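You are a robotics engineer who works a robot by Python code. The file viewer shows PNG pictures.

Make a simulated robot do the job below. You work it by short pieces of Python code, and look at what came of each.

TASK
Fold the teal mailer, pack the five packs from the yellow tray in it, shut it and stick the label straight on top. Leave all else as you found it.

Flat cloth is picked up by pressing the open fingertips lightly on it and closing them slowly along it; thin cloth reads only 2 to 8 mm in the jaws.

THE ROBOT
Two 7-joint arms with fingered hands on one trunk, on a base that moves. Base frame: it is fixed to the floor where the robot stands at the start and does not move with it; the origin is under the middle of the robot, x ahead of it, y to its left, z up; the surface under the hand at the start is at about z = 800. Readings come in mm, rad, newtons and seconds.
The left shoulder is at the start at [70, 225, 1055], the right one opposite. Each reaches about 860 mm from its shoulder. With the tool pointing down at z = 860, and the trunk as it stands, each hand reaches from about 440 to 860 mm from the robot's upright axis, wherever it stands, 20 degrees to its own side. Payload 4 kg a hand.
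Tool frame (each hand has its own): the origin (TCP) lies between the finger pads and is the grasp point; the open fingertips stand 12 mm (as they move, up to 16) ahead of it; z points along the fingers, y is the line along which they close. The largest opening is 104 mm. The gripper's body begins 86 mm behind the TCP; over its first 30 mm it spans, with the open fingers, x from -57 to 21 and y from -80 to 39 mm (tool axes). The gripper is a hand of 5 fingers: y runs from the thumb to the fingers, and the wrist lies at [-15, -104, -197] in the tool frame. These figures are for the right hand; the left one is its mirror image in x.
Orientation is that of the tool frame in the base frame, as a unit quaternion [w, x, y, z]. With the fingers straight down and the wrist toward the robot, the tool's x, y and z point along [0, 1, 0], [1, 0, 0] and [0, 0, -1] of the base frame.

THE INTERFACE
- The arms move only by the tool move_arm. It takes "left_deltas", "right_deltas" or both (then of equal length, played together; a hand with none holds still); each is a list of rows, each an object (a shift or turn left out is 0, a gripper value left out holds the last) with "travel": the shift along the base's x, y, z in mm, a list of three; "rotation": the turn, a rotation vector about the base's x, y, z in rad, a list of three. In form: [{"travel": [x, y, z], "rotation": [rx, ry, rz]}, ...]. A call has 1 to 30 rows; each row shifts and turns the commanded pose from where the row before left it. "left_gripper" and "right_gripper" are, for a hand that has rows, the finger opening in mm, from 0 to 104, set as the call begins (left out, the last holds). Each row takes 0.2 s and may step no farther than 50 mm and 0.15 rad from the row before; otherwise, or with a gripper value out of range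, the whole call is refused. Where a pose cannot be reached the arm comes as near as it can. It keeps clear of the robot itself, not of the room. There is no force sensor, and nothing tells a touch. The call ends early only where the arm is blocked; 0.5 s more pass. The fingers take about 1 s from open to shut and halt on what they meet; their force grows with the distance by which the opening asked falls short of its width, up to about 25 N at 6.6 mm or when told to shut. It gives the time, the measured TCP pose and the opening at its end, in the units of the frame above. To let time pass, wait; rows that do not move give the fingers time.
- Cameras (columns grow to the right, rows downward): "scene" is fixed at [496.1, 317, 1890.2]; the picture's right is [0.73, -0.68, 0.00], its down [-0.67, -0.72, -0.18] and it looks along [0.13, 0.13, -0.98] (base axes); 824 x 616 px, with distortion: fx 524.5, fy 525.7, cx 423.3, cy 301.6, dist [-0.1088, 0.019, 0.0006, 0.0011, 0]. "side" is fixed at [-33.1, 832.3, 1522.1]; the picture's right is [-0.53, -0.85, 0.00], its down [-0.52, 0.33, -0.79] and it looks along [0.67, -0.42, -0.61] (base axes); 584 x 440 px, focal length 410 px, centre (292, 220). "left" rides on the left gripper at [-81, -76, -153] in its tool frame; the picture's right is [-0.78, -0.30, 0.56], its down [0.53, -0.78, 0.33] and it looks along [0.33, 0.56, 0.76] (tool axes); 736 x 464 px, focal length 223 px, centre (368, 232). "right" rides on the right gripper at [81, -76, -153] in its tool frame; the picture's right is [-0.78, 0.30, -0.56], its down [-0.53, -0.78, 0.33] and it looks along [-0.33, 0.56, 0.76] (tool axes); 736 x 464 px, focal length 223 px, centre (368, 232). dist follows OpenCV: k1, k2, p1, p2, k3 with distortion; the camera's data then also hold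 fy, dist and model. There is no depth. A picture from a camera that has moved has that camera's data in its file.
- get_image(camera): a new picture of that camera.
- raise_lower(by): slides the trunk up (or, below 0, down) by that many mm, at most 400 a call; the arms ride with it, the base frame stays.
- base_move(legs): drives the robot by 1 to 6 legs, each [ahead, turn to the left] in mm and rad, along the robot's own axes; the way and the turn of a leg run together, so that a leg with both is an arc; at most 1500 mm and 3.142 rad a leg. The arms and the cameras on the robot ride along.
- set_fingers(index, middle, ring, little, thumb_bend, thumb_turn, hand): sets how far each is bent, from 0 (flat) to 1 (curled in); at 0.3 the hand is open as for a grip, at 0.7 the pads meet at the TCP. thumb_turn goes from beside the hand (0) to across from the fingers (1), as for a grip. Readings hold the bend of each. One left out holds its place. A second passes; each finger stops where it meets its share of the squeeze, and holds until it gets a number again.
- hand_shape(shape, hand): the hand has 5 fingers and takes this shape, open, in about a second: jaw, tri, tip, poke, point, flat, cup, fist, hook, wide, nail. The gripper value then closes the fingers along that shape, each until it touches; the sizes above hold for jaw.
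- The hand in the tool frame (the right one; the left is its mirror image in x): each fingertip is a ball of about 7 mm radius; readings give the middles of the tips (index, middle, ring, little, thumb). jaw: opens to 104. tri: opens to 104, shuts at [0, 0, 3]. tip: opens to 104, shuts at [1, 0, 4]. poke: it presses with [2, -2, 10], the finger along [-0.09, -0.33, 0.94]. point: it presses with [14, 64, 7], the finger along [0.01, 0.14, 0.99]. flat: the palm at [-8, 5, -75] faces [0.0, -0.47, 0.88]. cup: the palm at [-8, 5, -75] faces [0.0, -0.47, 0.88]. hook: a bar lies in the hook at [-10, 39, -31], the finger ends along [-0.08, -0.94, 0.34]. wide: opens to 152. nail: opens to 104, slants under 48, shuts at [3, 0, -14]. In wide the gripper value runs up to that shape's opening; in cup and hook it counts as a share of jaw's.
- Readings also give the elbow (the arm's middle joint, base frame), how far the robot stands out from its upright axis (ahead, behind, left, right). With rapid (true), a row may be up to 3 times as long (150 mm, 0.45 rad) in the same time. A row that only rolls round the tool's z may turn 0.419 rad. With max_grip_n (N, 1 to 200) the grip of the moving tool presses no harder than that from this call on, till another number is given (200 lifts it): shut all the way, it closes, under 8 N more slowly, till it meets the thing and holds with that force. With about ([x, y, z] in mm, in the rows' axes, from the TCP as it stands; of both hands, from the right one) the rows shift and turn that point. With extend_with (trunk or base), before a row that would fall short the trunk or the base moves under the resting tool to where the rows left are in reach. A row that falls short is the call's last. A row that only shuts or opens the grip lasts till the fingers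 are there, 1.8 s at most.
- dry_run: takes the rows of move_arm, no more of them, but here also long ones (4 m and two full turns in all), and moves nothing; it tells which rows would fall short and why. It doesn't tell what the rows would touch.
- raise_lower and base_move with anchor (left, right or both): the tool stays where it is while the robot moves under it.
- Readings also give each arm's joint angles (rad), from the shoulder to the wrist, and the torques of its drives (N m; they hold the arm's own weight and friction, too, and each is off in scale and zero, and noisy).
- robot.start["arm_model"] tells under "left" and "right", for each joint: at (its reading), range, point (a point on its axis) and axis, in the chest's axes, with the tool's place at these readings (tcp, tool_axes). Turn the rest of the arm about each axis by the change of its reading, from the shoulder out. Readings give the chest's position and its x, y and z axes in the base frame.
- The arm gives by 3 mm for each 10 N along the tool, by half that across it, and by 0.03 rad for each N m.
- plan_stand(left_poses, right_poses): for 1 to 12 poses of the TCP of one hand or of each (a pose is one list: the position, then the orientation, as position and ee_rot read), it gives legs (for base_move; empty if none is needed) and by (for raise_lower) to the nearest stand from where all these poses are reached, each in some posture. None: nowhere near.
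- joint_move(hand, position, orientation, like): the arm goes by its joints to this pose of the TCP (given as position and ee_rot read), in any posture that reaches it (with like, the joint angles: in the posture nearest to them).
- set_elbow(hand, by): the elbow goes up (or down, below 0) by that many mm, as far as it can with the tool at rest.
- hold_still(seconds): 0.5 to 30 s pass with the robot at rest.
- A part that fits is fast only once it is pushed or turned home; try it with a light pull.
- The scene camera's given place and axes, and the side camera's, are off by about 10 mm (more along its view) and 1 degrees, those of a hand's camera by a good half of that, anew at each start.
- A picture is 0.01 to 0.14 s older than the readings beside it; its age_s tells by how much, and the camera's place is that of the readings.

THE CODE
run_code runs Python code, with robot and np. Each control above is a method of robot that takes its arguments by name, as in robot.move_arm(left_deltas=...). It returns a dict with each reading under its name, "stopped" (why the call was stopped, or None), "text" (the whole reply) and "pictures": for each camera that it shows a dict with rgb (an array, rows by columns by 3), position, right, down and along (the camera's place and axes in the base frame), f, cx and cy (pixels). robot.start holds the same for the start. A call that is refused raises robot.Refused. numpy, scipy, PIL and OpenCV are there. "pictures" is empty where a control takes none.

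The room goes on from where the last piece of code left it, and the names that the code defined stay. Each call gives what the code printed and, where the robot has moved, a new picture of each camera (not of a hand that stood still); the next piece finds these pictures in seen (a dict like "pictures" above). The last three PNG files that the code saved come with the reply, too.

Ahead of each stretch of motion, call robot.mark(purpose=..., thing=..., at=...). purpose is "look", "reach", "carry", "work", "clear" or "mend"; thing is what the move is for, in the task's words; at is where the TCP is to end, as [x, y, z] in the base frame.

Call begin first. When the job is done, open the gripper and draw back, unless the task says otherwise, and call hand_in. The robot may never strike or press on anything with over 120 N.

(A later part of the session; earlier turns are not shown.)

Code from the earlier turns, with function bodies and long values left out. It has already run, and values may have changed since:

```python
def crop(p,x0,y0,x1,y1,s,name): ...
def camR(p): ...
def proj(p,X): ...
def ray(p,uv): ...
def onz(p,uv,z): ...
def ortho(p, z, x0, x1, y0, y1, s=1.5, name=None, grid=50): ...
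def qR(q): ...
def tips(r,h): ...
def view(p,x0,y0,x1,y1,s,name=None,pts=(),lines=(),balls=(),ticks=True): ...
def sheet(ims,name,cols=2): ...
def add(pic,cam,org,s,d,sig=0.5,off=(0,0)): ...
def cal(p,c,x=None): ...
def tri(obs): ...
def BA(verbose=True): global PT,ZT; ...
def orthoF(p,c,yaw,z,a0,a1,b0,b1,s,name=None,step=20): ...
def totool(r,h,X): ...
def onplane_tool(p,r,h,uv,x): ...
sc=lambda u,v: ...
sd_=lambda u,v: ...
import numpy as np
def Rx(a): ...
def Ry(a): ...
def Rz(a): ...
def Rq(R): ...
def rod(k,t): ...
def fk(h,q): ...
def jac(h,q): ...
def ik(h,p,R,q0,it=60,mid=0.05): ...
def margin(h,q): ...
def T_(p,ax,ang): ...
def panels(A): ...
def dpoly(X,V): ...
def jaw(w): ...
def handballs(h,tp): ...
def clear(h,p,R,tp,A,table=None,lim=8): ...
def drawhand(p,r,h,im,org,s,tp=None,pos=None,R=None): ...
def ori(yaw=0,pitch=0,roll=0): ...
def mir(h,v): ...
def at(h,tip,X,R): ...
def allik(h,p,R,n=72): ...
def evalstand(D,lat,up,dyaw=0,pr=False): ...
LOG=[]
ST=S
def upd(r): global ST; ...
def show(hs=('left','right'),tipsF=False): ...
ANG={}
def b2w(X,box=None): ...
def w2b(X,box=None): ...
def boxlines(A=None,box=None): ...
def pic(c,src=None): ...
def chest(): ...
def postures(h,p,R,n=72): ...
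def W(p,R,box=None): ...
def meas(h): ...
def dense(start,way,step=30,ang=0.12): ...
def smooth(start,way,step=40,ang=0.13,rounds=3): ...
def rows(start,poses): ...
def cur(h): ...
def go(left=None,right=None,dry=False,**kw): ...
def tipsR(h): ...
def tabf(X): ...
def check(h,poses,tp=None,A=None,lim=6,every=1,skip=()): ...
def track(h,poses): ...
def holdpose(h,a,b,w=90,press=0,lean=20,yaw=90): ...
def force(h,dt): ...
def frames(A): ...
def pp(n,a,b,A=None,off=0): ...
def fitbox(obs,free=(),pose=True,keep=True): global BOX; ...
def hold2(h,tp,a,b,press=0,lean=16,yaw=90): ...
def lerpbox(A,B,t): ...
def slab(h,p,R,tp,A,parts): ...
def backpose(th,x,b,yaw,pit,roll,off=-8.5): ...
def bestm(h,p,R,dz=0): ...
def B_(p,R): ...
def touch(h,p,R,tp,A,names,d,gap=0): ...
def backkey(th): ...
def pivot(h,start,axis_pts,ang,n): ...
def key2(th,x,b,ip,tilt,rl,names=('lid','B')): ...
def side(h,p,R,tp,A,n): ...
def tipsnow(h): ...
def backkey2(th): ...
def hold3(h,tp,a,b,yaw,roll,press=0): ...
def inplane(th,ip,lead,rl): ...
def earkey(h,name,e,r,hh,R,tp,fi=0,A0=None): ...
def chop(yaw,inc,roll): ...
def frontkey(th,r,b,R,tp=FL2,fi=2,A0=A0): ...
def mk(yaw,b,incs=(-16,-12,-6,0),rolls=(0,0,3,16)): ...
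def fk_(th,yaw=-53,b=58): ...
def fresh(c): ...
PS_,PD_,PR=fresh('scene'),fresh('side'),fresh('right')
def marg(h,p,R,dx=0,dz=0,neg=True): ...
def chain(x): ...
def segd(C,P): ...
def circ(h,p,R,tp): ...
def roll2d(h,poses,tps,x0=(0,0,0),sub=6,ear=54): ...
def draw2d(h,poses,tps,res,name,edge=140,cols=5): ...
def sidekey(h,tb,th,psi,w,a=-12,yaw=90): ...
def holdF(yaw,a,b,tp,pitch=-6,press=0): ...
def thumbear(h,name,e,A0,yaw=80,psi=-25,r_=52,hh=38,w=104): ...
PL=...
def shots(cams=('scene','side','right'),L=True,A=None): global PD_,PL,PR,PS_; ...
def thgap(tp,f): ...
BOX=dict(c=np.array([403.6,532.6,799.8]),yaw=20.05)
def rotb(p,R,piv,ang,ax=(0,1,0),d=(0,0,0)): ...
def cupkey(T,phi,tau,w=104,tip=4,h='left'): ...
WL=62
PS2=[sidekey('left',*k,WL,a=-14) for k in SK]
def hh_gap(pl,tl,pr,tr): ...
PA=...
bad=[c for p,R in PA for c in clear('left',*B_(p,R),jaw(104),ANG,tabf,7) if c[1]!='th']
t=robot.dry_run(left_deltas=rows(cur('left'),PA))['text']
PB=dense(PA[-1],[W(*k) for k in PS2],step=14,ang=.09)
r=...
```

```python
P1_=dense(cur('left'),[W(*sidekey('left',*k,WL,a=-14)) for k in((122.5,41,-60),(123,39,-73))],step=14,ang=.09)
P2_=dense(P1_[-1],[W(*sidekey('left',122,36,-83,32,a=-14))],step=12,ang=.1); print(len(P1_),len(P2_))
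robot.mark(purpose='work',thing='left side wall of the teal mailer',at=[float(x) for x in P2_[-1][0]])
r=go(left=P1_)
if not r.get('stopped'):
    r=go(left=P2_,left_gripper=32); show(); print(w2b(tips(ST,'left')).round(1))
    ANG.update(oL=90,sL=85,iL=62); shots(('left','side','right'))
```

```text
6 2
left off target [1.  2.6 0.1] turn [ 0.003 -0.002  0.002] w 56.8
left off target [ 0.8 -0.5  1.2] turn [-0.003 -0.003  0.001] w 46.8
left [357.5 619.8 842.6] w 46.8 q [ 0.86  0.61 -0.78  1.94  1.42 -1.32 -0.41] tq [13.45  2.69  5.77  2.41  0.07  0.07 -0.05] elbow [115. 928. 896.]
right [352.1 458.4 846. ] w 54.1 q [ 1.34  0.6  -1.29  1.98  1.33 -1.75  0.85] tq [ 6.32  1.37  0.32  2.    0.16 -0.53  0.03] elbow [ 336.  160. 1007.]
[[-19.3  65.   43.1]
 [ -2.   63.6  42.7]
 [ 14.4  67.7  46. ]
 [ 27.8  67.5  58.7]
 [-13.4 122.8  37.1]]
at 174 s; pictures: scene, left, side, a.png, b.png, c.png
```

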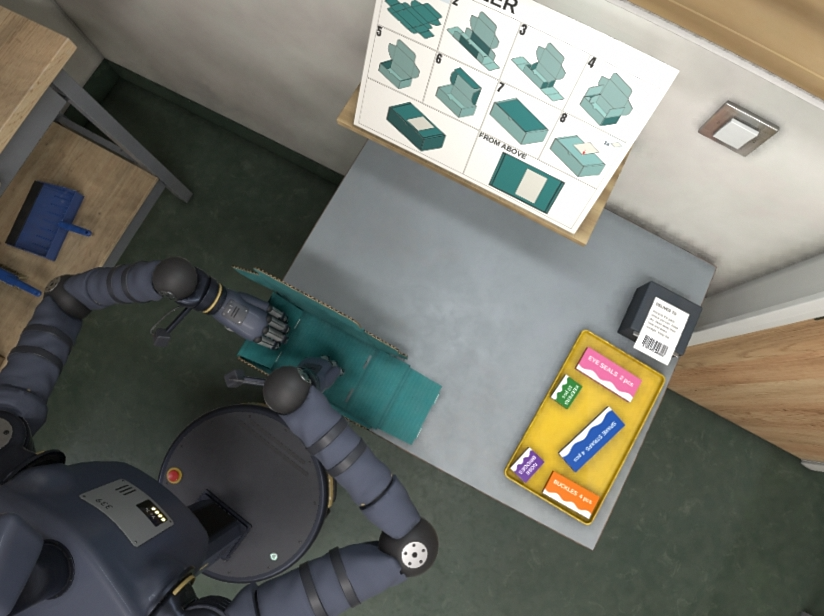

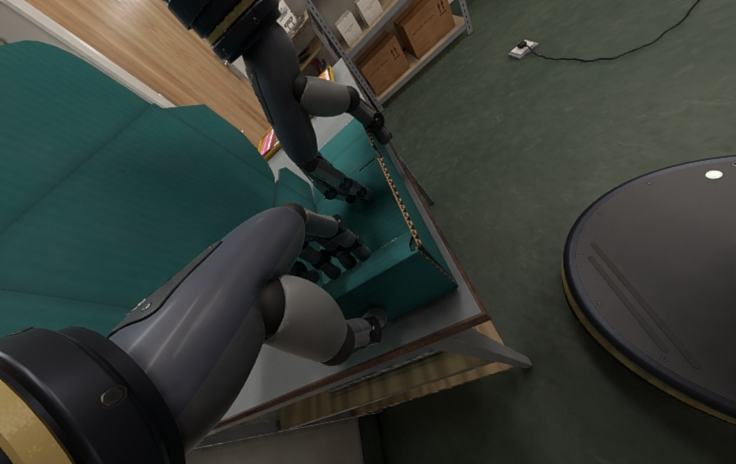

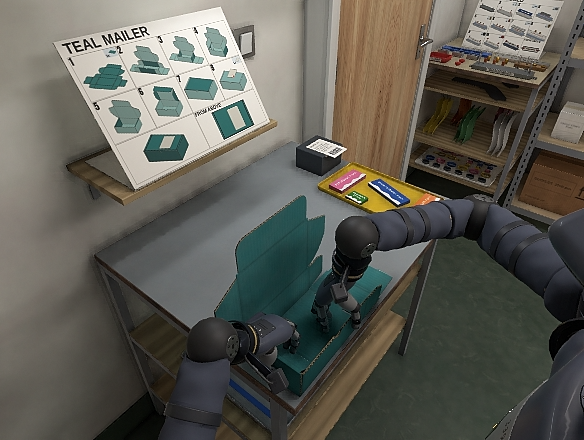

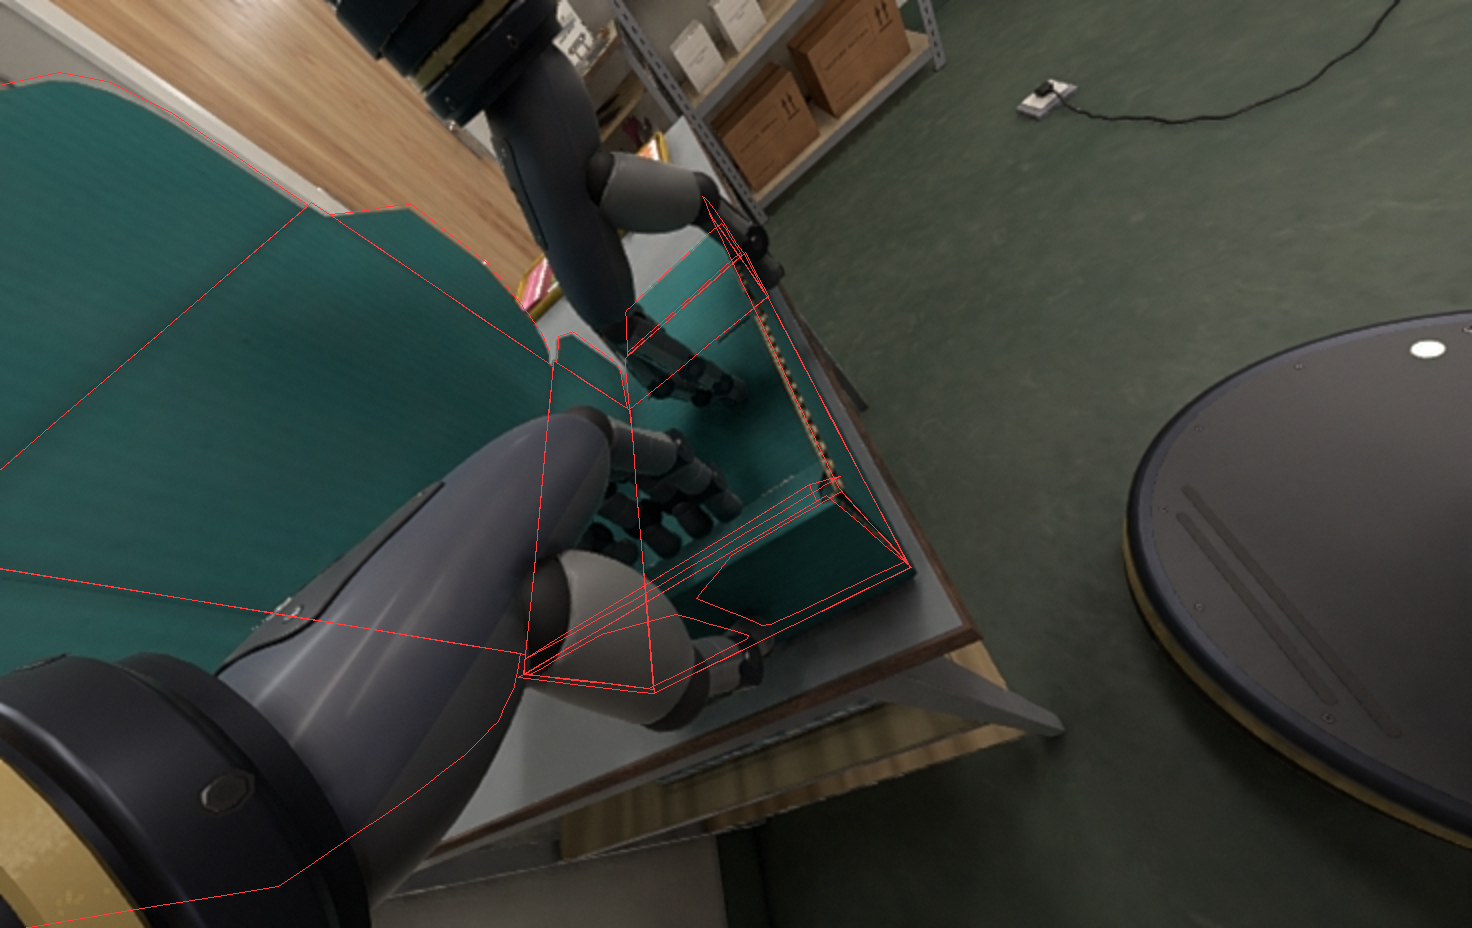

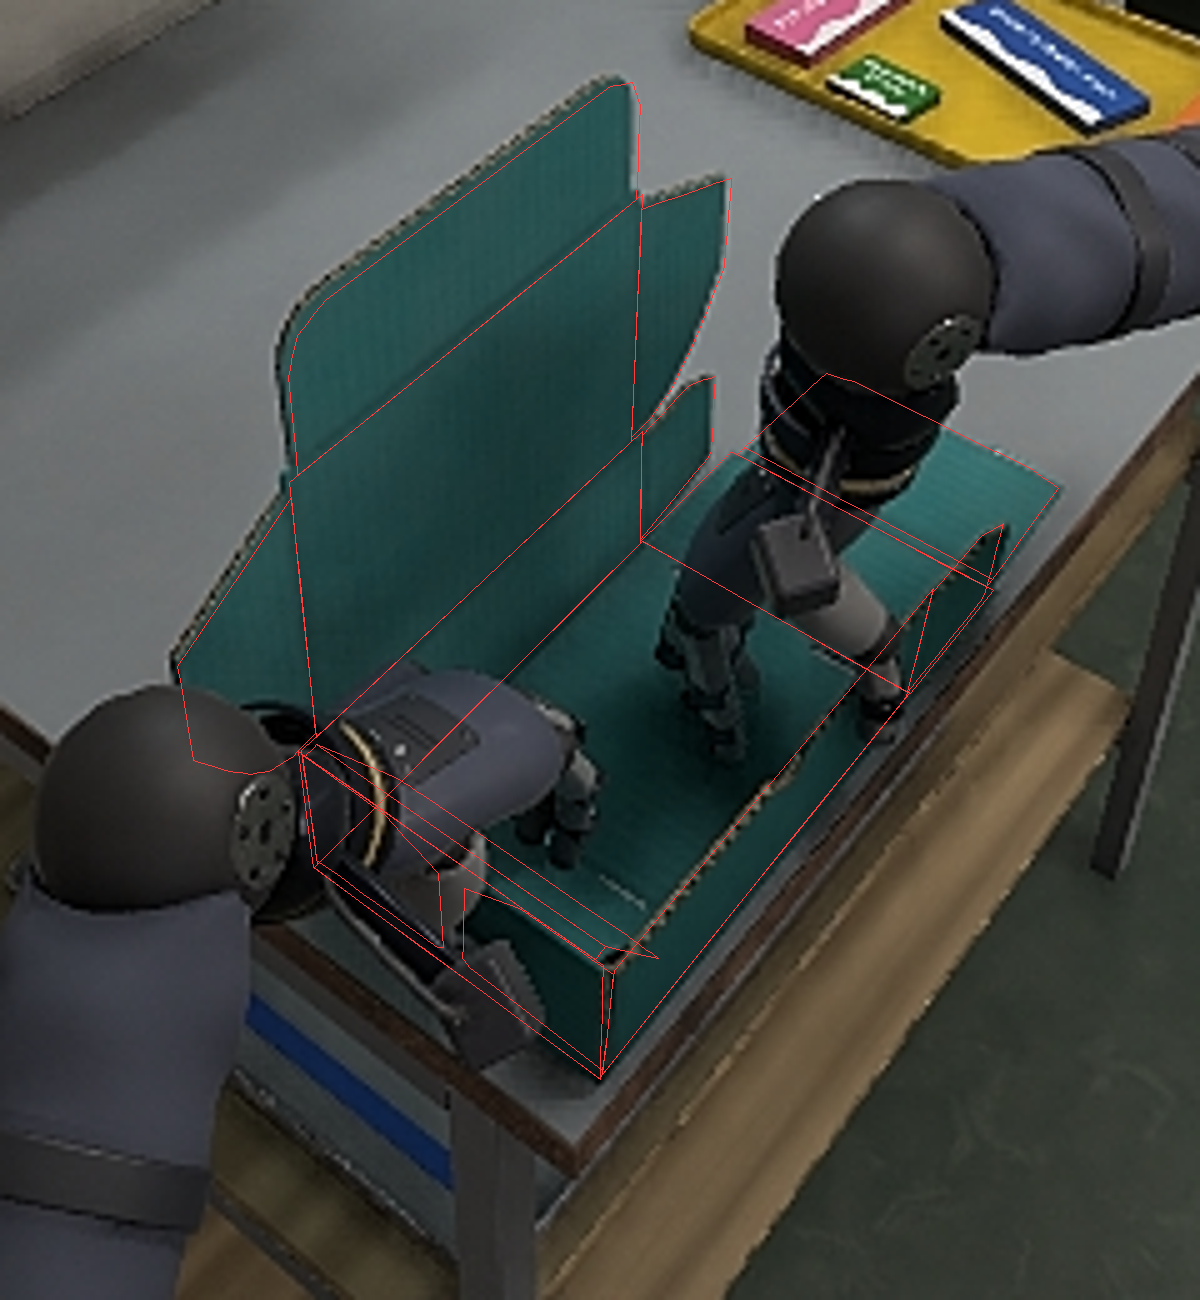

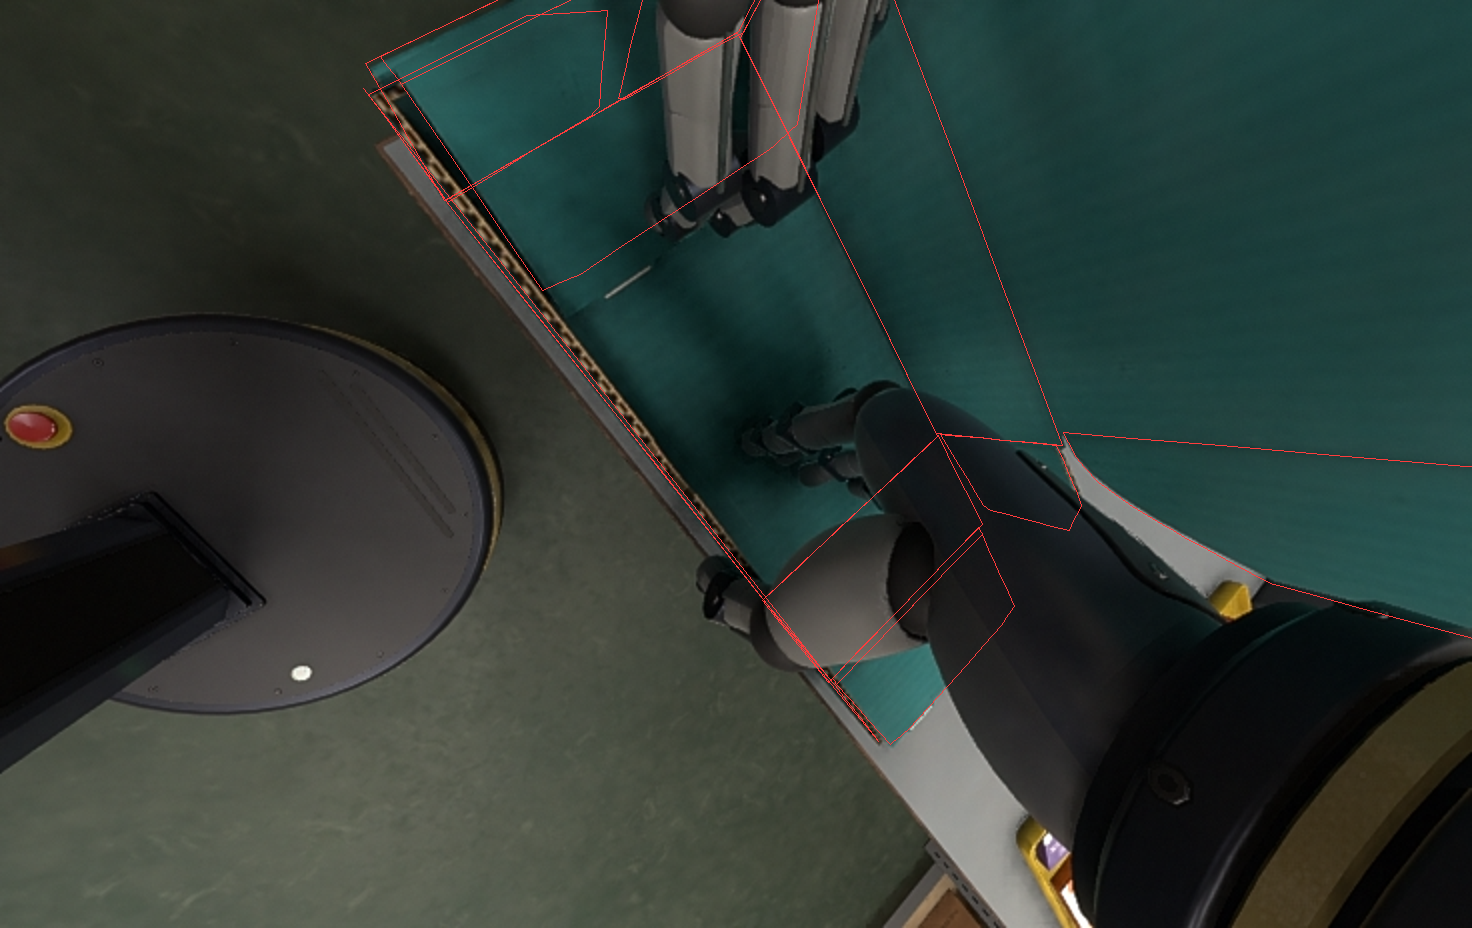

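```python
Rf=ori(-90,4); P_=dense(cur('left'),[W(np.array([-14,109,36.]),Rf)],step=4); print(len(P_),w2b(cur('left')[0]))
robot.mark(purpose='work',thing='left inner wall of the teal mailer',at=[float(x) for x in P_[-1][0]])
r=go(left=P_+[P_[-1]]*2,left_gripper=0,max_grip_n=9); show(); print(w2b(tips(ST,'left')).round(1),tipsR('left').round(1)); print(r['text'][:300])
ANG.update(oL=90,sL=90,iL=90); shots(('left','side','right'))
```

```text
3 [-14.          98.50700213  41.59710388]
left off target [ 0.  -2.1 -1.8] turn [-0.002  0.002  0.002] w 33.2
left [353.1 628.1 834. ] w 33.2 q [ 0.87  0.63 -0.8   1.94  1.41 -1.36 -0.4 ] tq [14.26  3.07  6.74  2.89  0.17  0.13 -0.1 ] elbow [114. 932. 894.]
right [352.2 458.5 846. ] w 54.1 q [ 1.34  0.6  -1.29  1.98  1.33 -1.75  0.85] tq [ 6.37  1.48  0.22  2.02  0.1  -0.52  0.03] elbow [ 336.  160. 1007.]
[[-20.5  80.3  32.2]
 [ -3.9  79.2  32.2]
 [ 13.4  78.8  36.2]
 [ 27.2  82.8  47.4]
 [-15.8 122.5  31.2]] [[  5.9  26.5   3.9]
 [-10.7  27.6   3.9]
 [-28.   28.4  -0.1]
 [-41.8  25.2 -11.5]
 [  1.1 -15.6   1.9]]
time: 175.5
left_position: [353.1, 628.1, 834.0]
left_ee_rot: [0.035, 0.984, 0.175, 0.005]
left_gripper_width: 33.2
left_shape: jaw
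left_bend: [0.55, 0.55, 0.55, 0.59, 0.62, 1.0]
left_fingertips: [[-5.9, 26.5, 3.9], [10.7, 27.6, 3.9], [28.0, 28.4, -0.1], [41.8, 25.2, -11.5], [-1.1, -15.6, 1.9]]
left
at 176 s; pictures: scene, left, side, a.png, b.png, c.png
```

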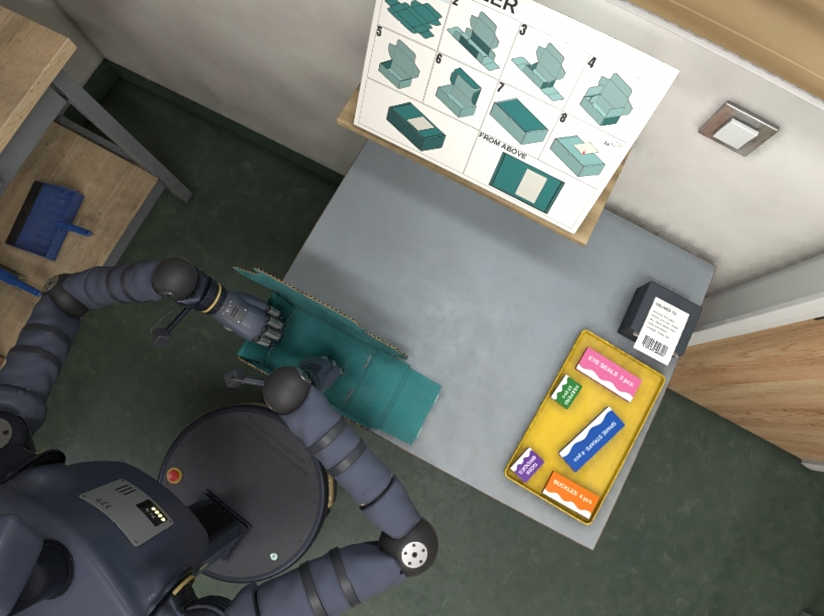

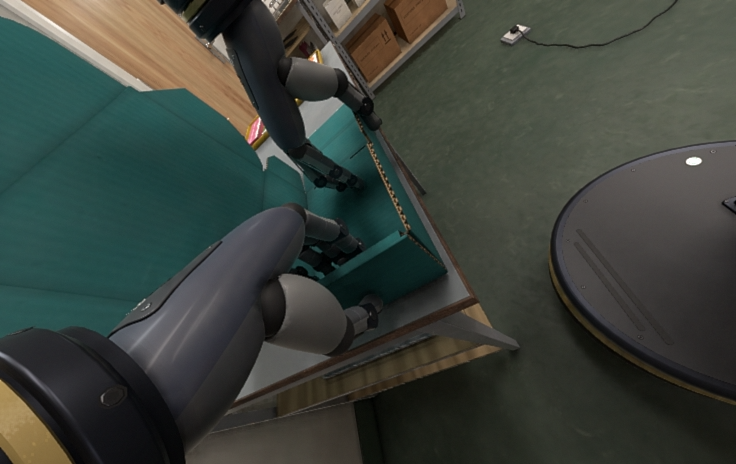

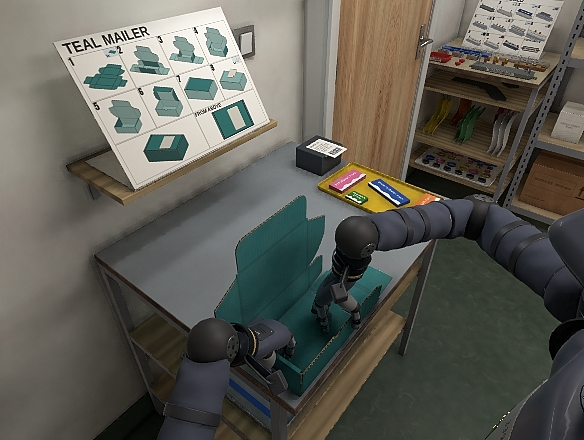

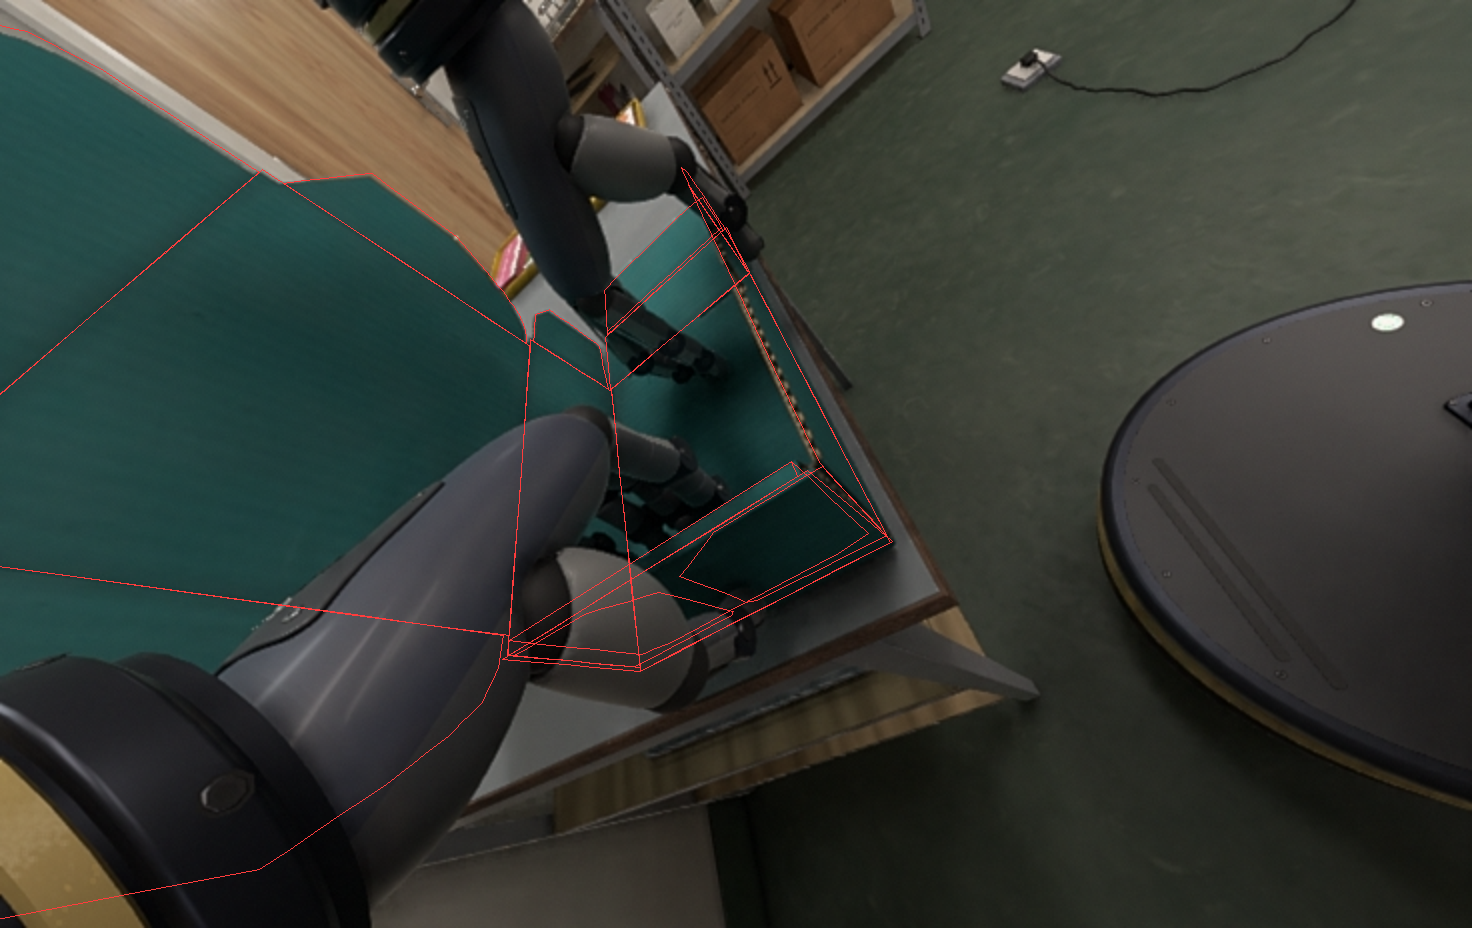

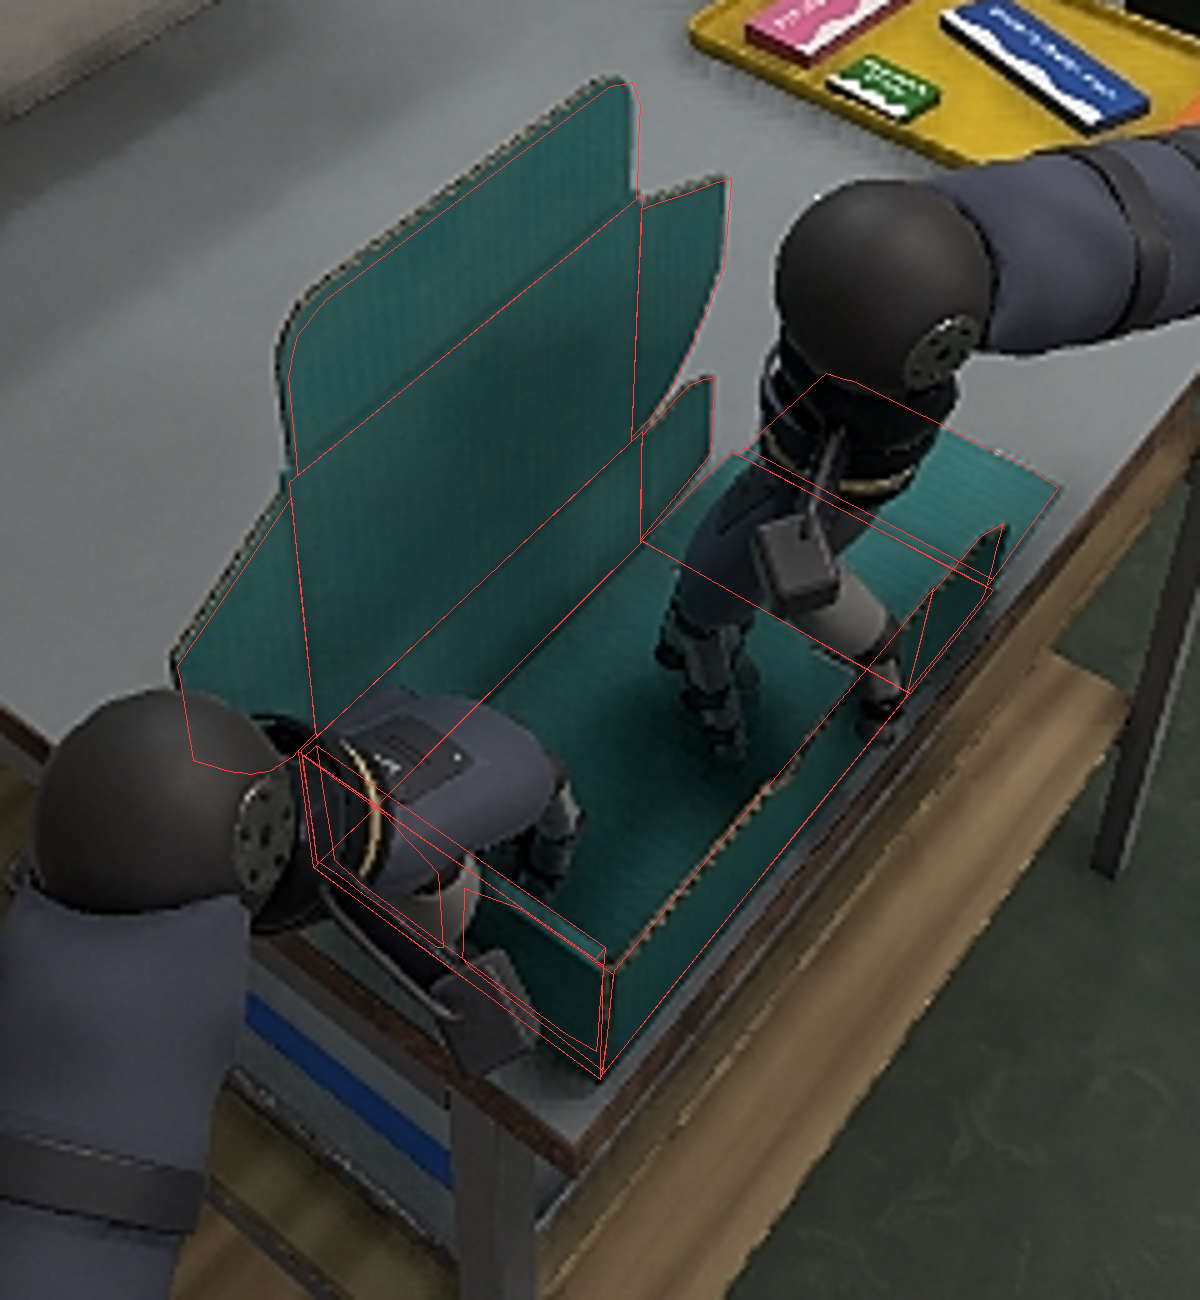

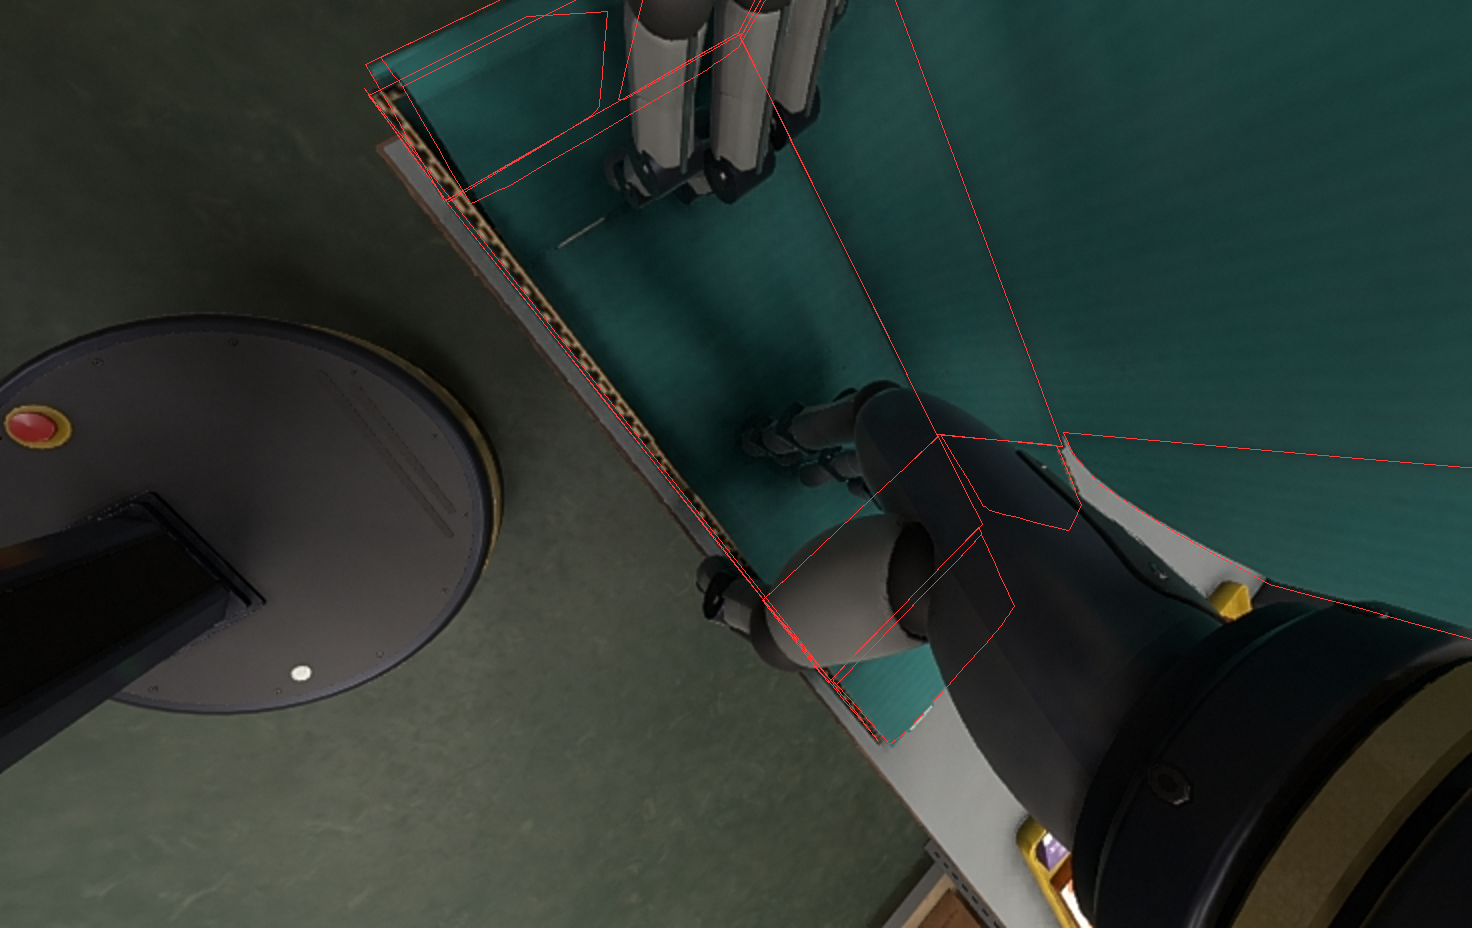

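```python
r=go(left=[cur('left')]*5,left_gripper=0,max_grip_n=25); show(); print(w2b(tips(ST,'left')).round(1),tipsR('left').round(1)); print([k for k in r if k not in LOG[0]], r['text'][-400:])
shots(('left','side','right'))
```

```text
left off target [ 0.2 -0.3 -2. ] turn [-0.005 -0.003  0.002] w 24.0
left [353.3 629.9 833.8] w 24.0 q [ 0.87  0.63 -0.8   1.94  1.41 -1.36 -0.41] tq [ 1.518e+01  1.240e+00  6.930e+00  2.970e+00  3.500e-01  1.090e+00
 -1.000e-02] elbow [114. 932. 898.]
right [352.2 458.7 846. ] w 54.1 q [ 1.34  0.6  -1.29  1.98  1.33 -1.76  0.85] tq [ 6.35  1.12  0.31  2.19  0.14 -0.42  0.06] elbow [ 336.  160. 1007.]
[[-19.4  87.8  31.6]
 [ -2.3  86.9  32.6]
 [ 14.2  87.5  35. ]
 [ 29.1  90.4  47.3]
 [-16.4 120.   32.5]] [[  5.6  20.6   4. ]
 [-11.5  21.6   3. ]
 [-28.   21.2   0.6]
 [-43.   19.3 -11.8]
 [  2.5 -11.4   0.6]]
["left joints allow a turn about the tool's z of"] 35, 1.12, 0.31, 2.19, 0.14, -0.42, 0.06]
right_elbow: [336.0, 160.2, 1007.4]
left joints allow a turn about the tool's z of: [2.793, -1.571]
trunk travel left (down, up): [-559.0, 381.0]
robot x, y, heading: [-87.9, 474.6, 0.209]
stands out: [526.0, 270.0, 486.0, 465.0]
chest position: [-88.1, 474.5, 1064.6]
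chest axes: [[0.9783, 0.2072, 0.0016], [-0.2072, 0.9783, -0.0007], [-0.0017, 0.0003, 1.0]]
at 178 s; pictures: scene, left, side, a.png, b.png, c.png
```

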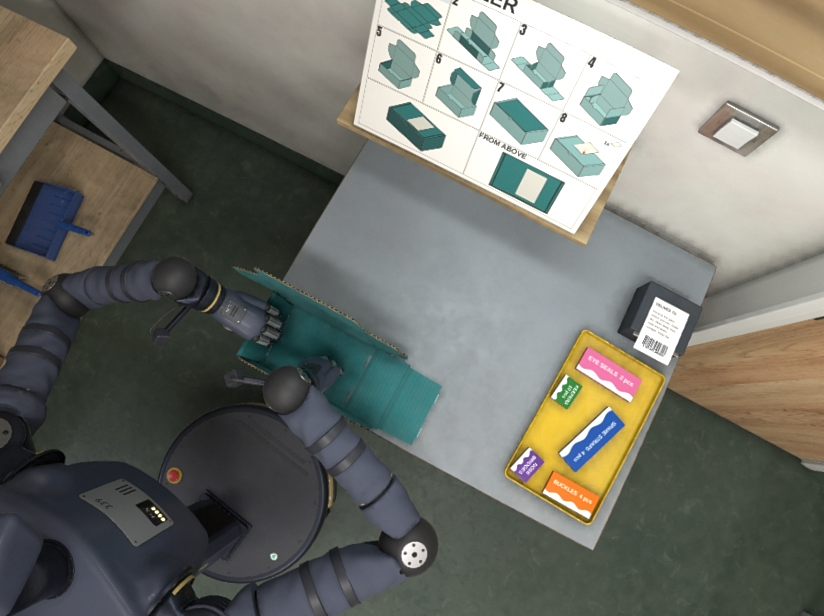

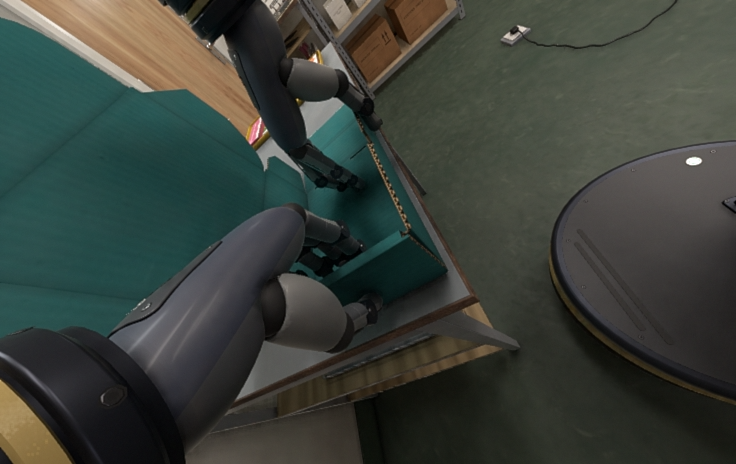

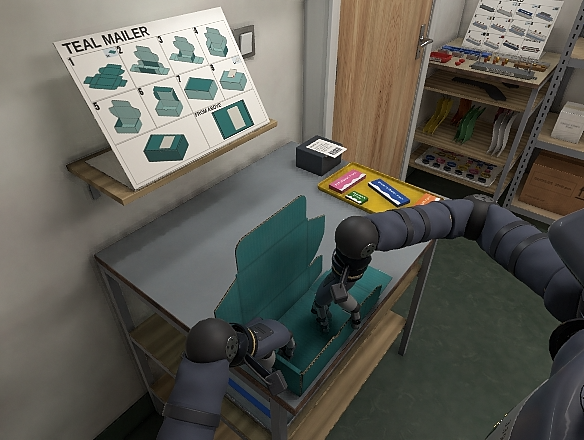

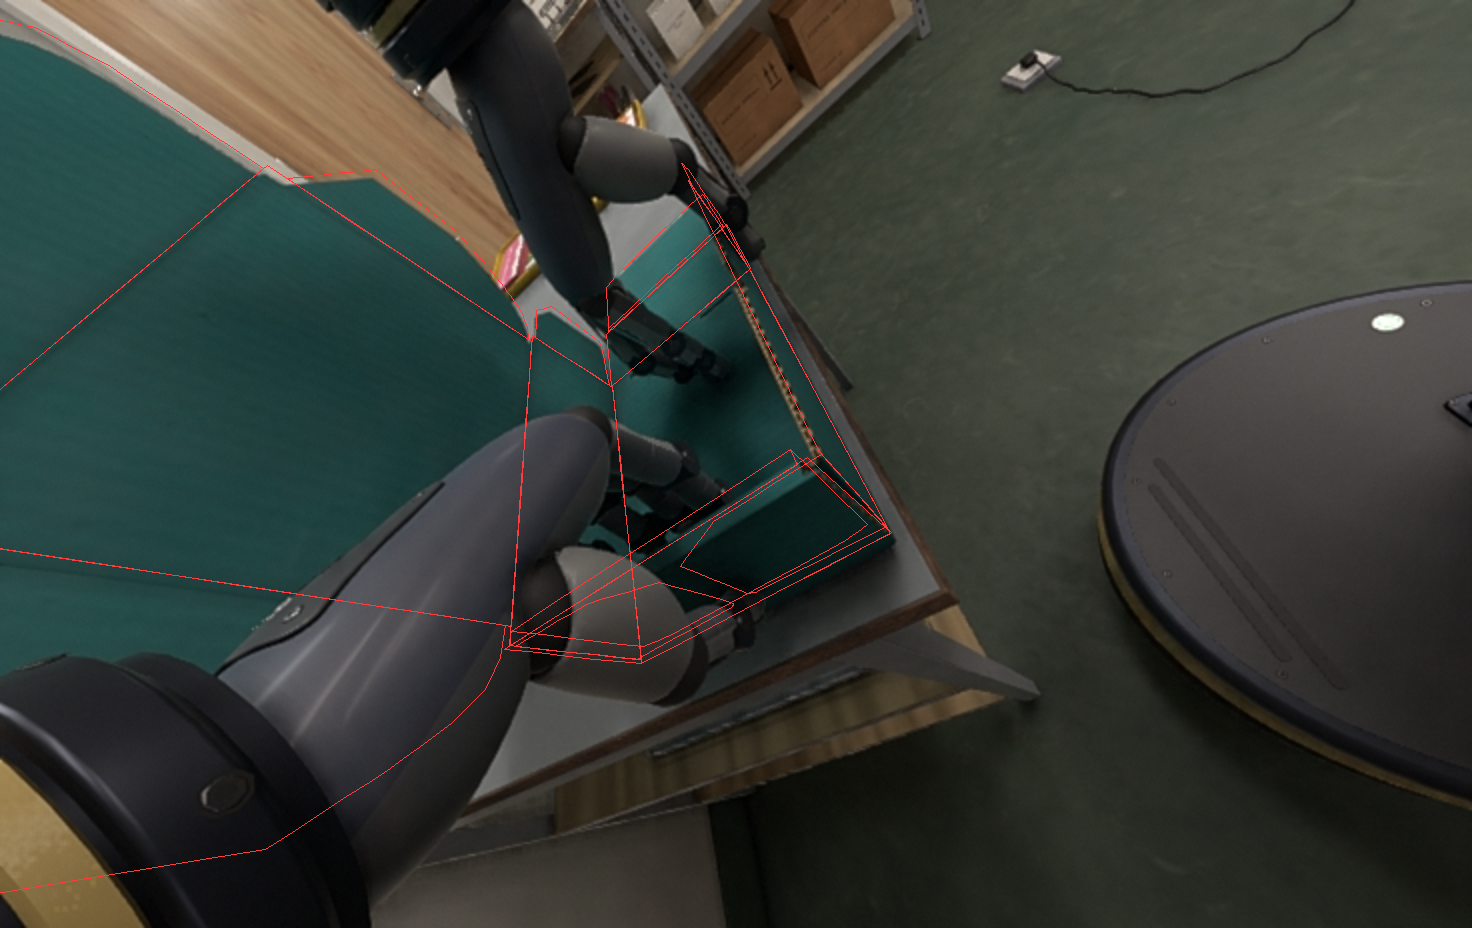

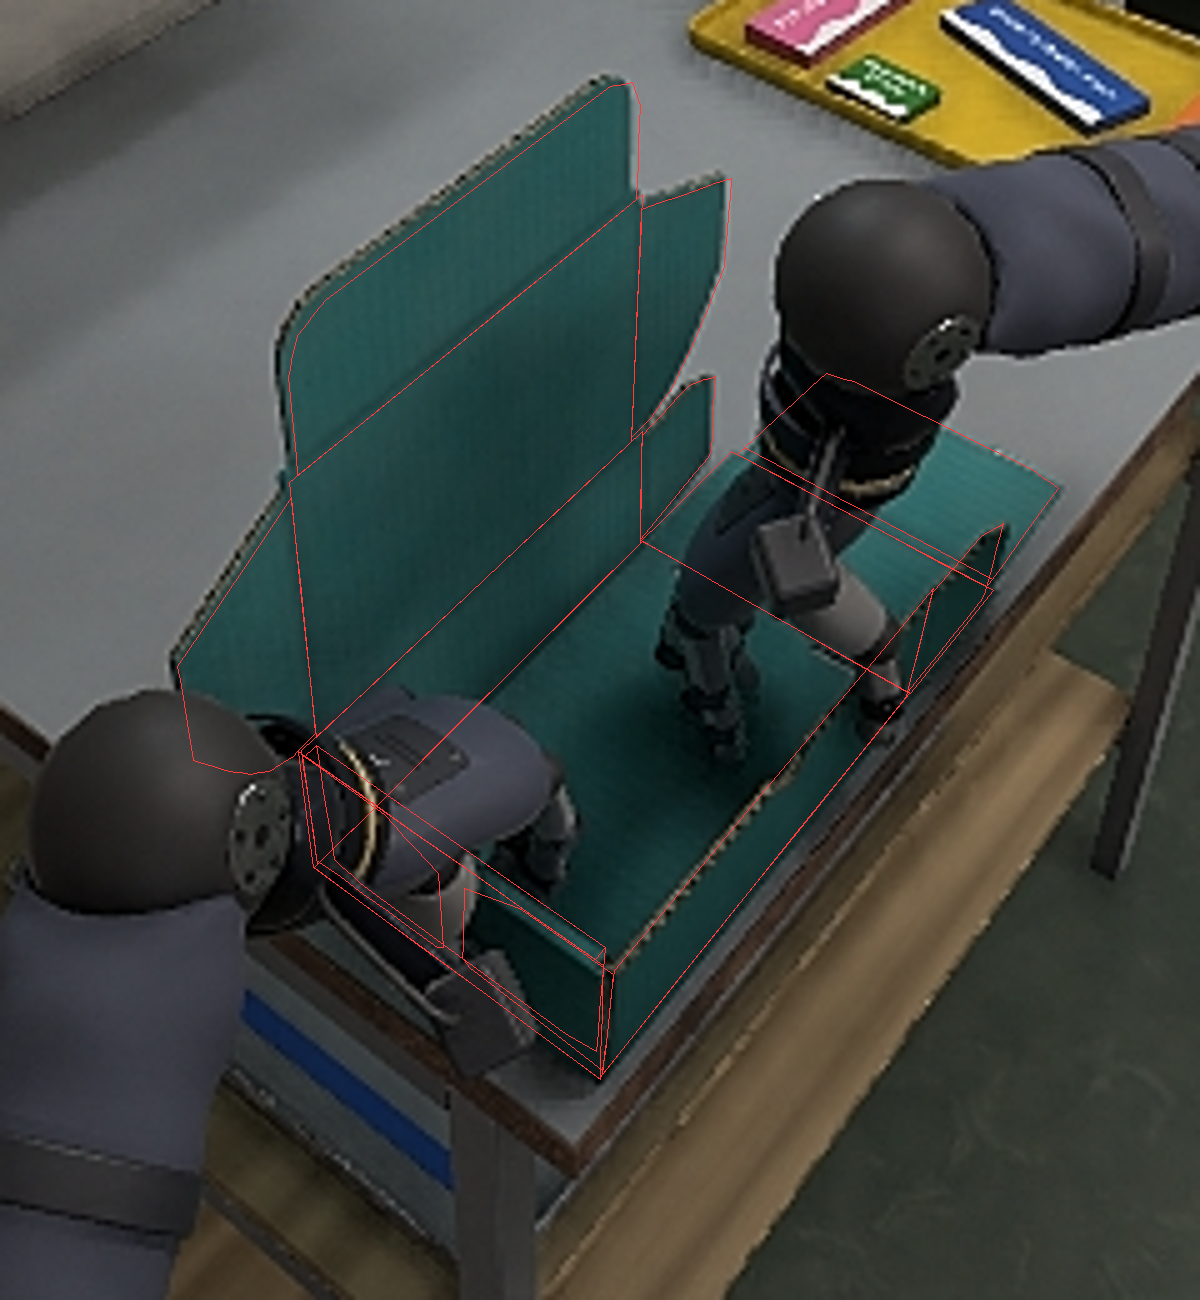

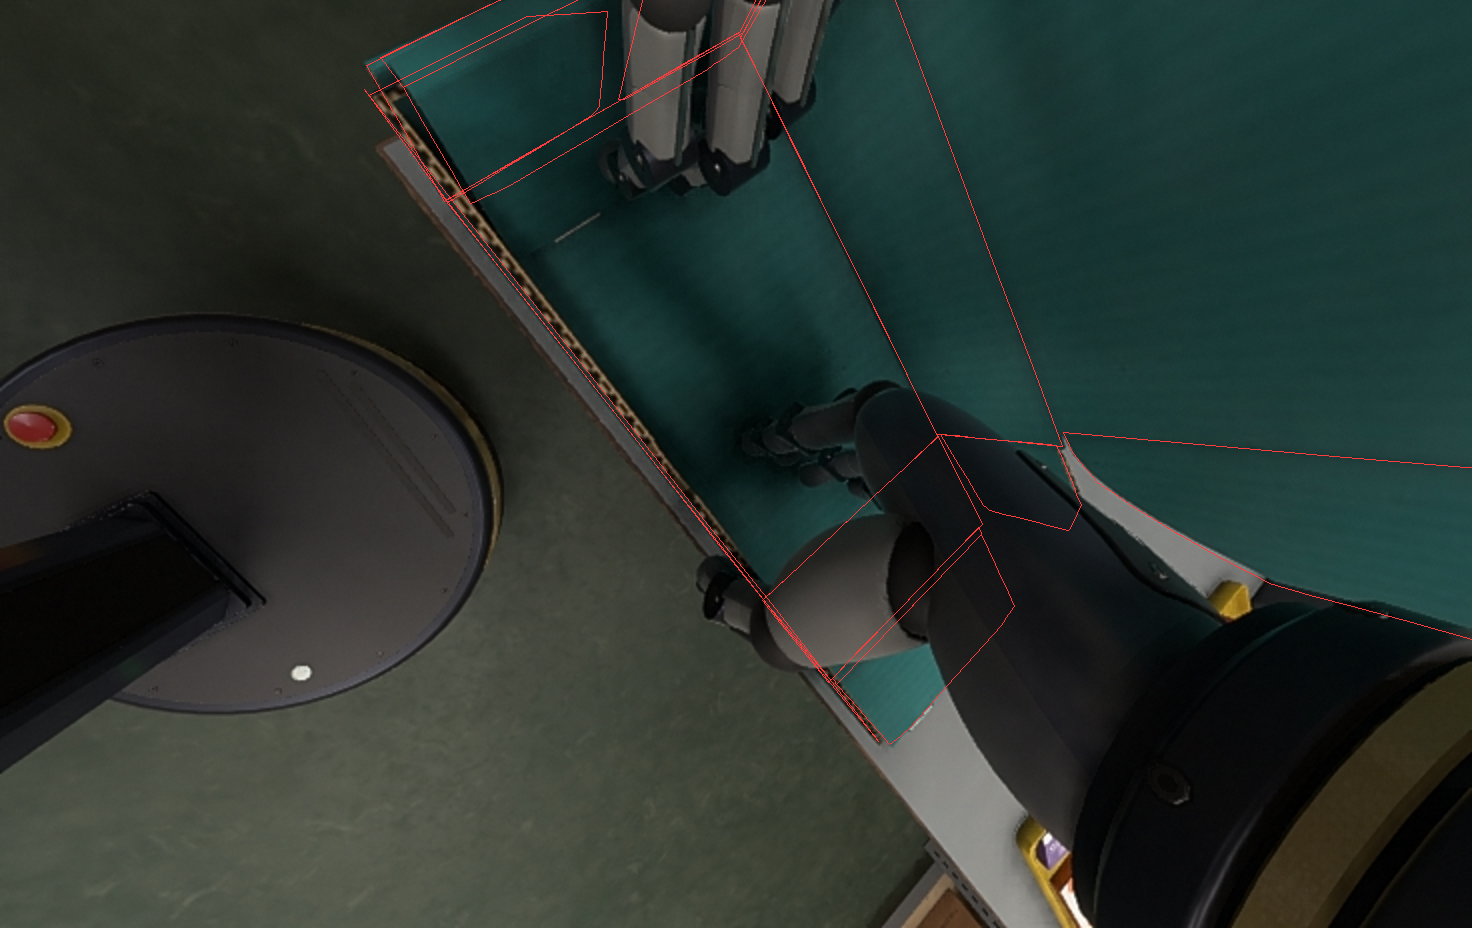

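```python
view(PR,170,0,350,150,8,'a.png'); view(PL,370,205,450,285,12,'b.png')
def ona(p,uv,a):
    d=ray(p,np.array(uv,float)); 
    if isinstance(d,tuple): d=d[-1]
    o=w2b(p['position']); d=d@Rz(BOX['yaw']); return o+d*(a-o[0])/d[0]
print(ona(PR,(555/2,242/2),-50).round(1),ona(PR,(600/2,214/2),-26).round(1))
```

```text
[[-50.   72.4 242.5]] [[-26.   96.4 266.5]]
at 178 s; pictures: a.png, b.png
```

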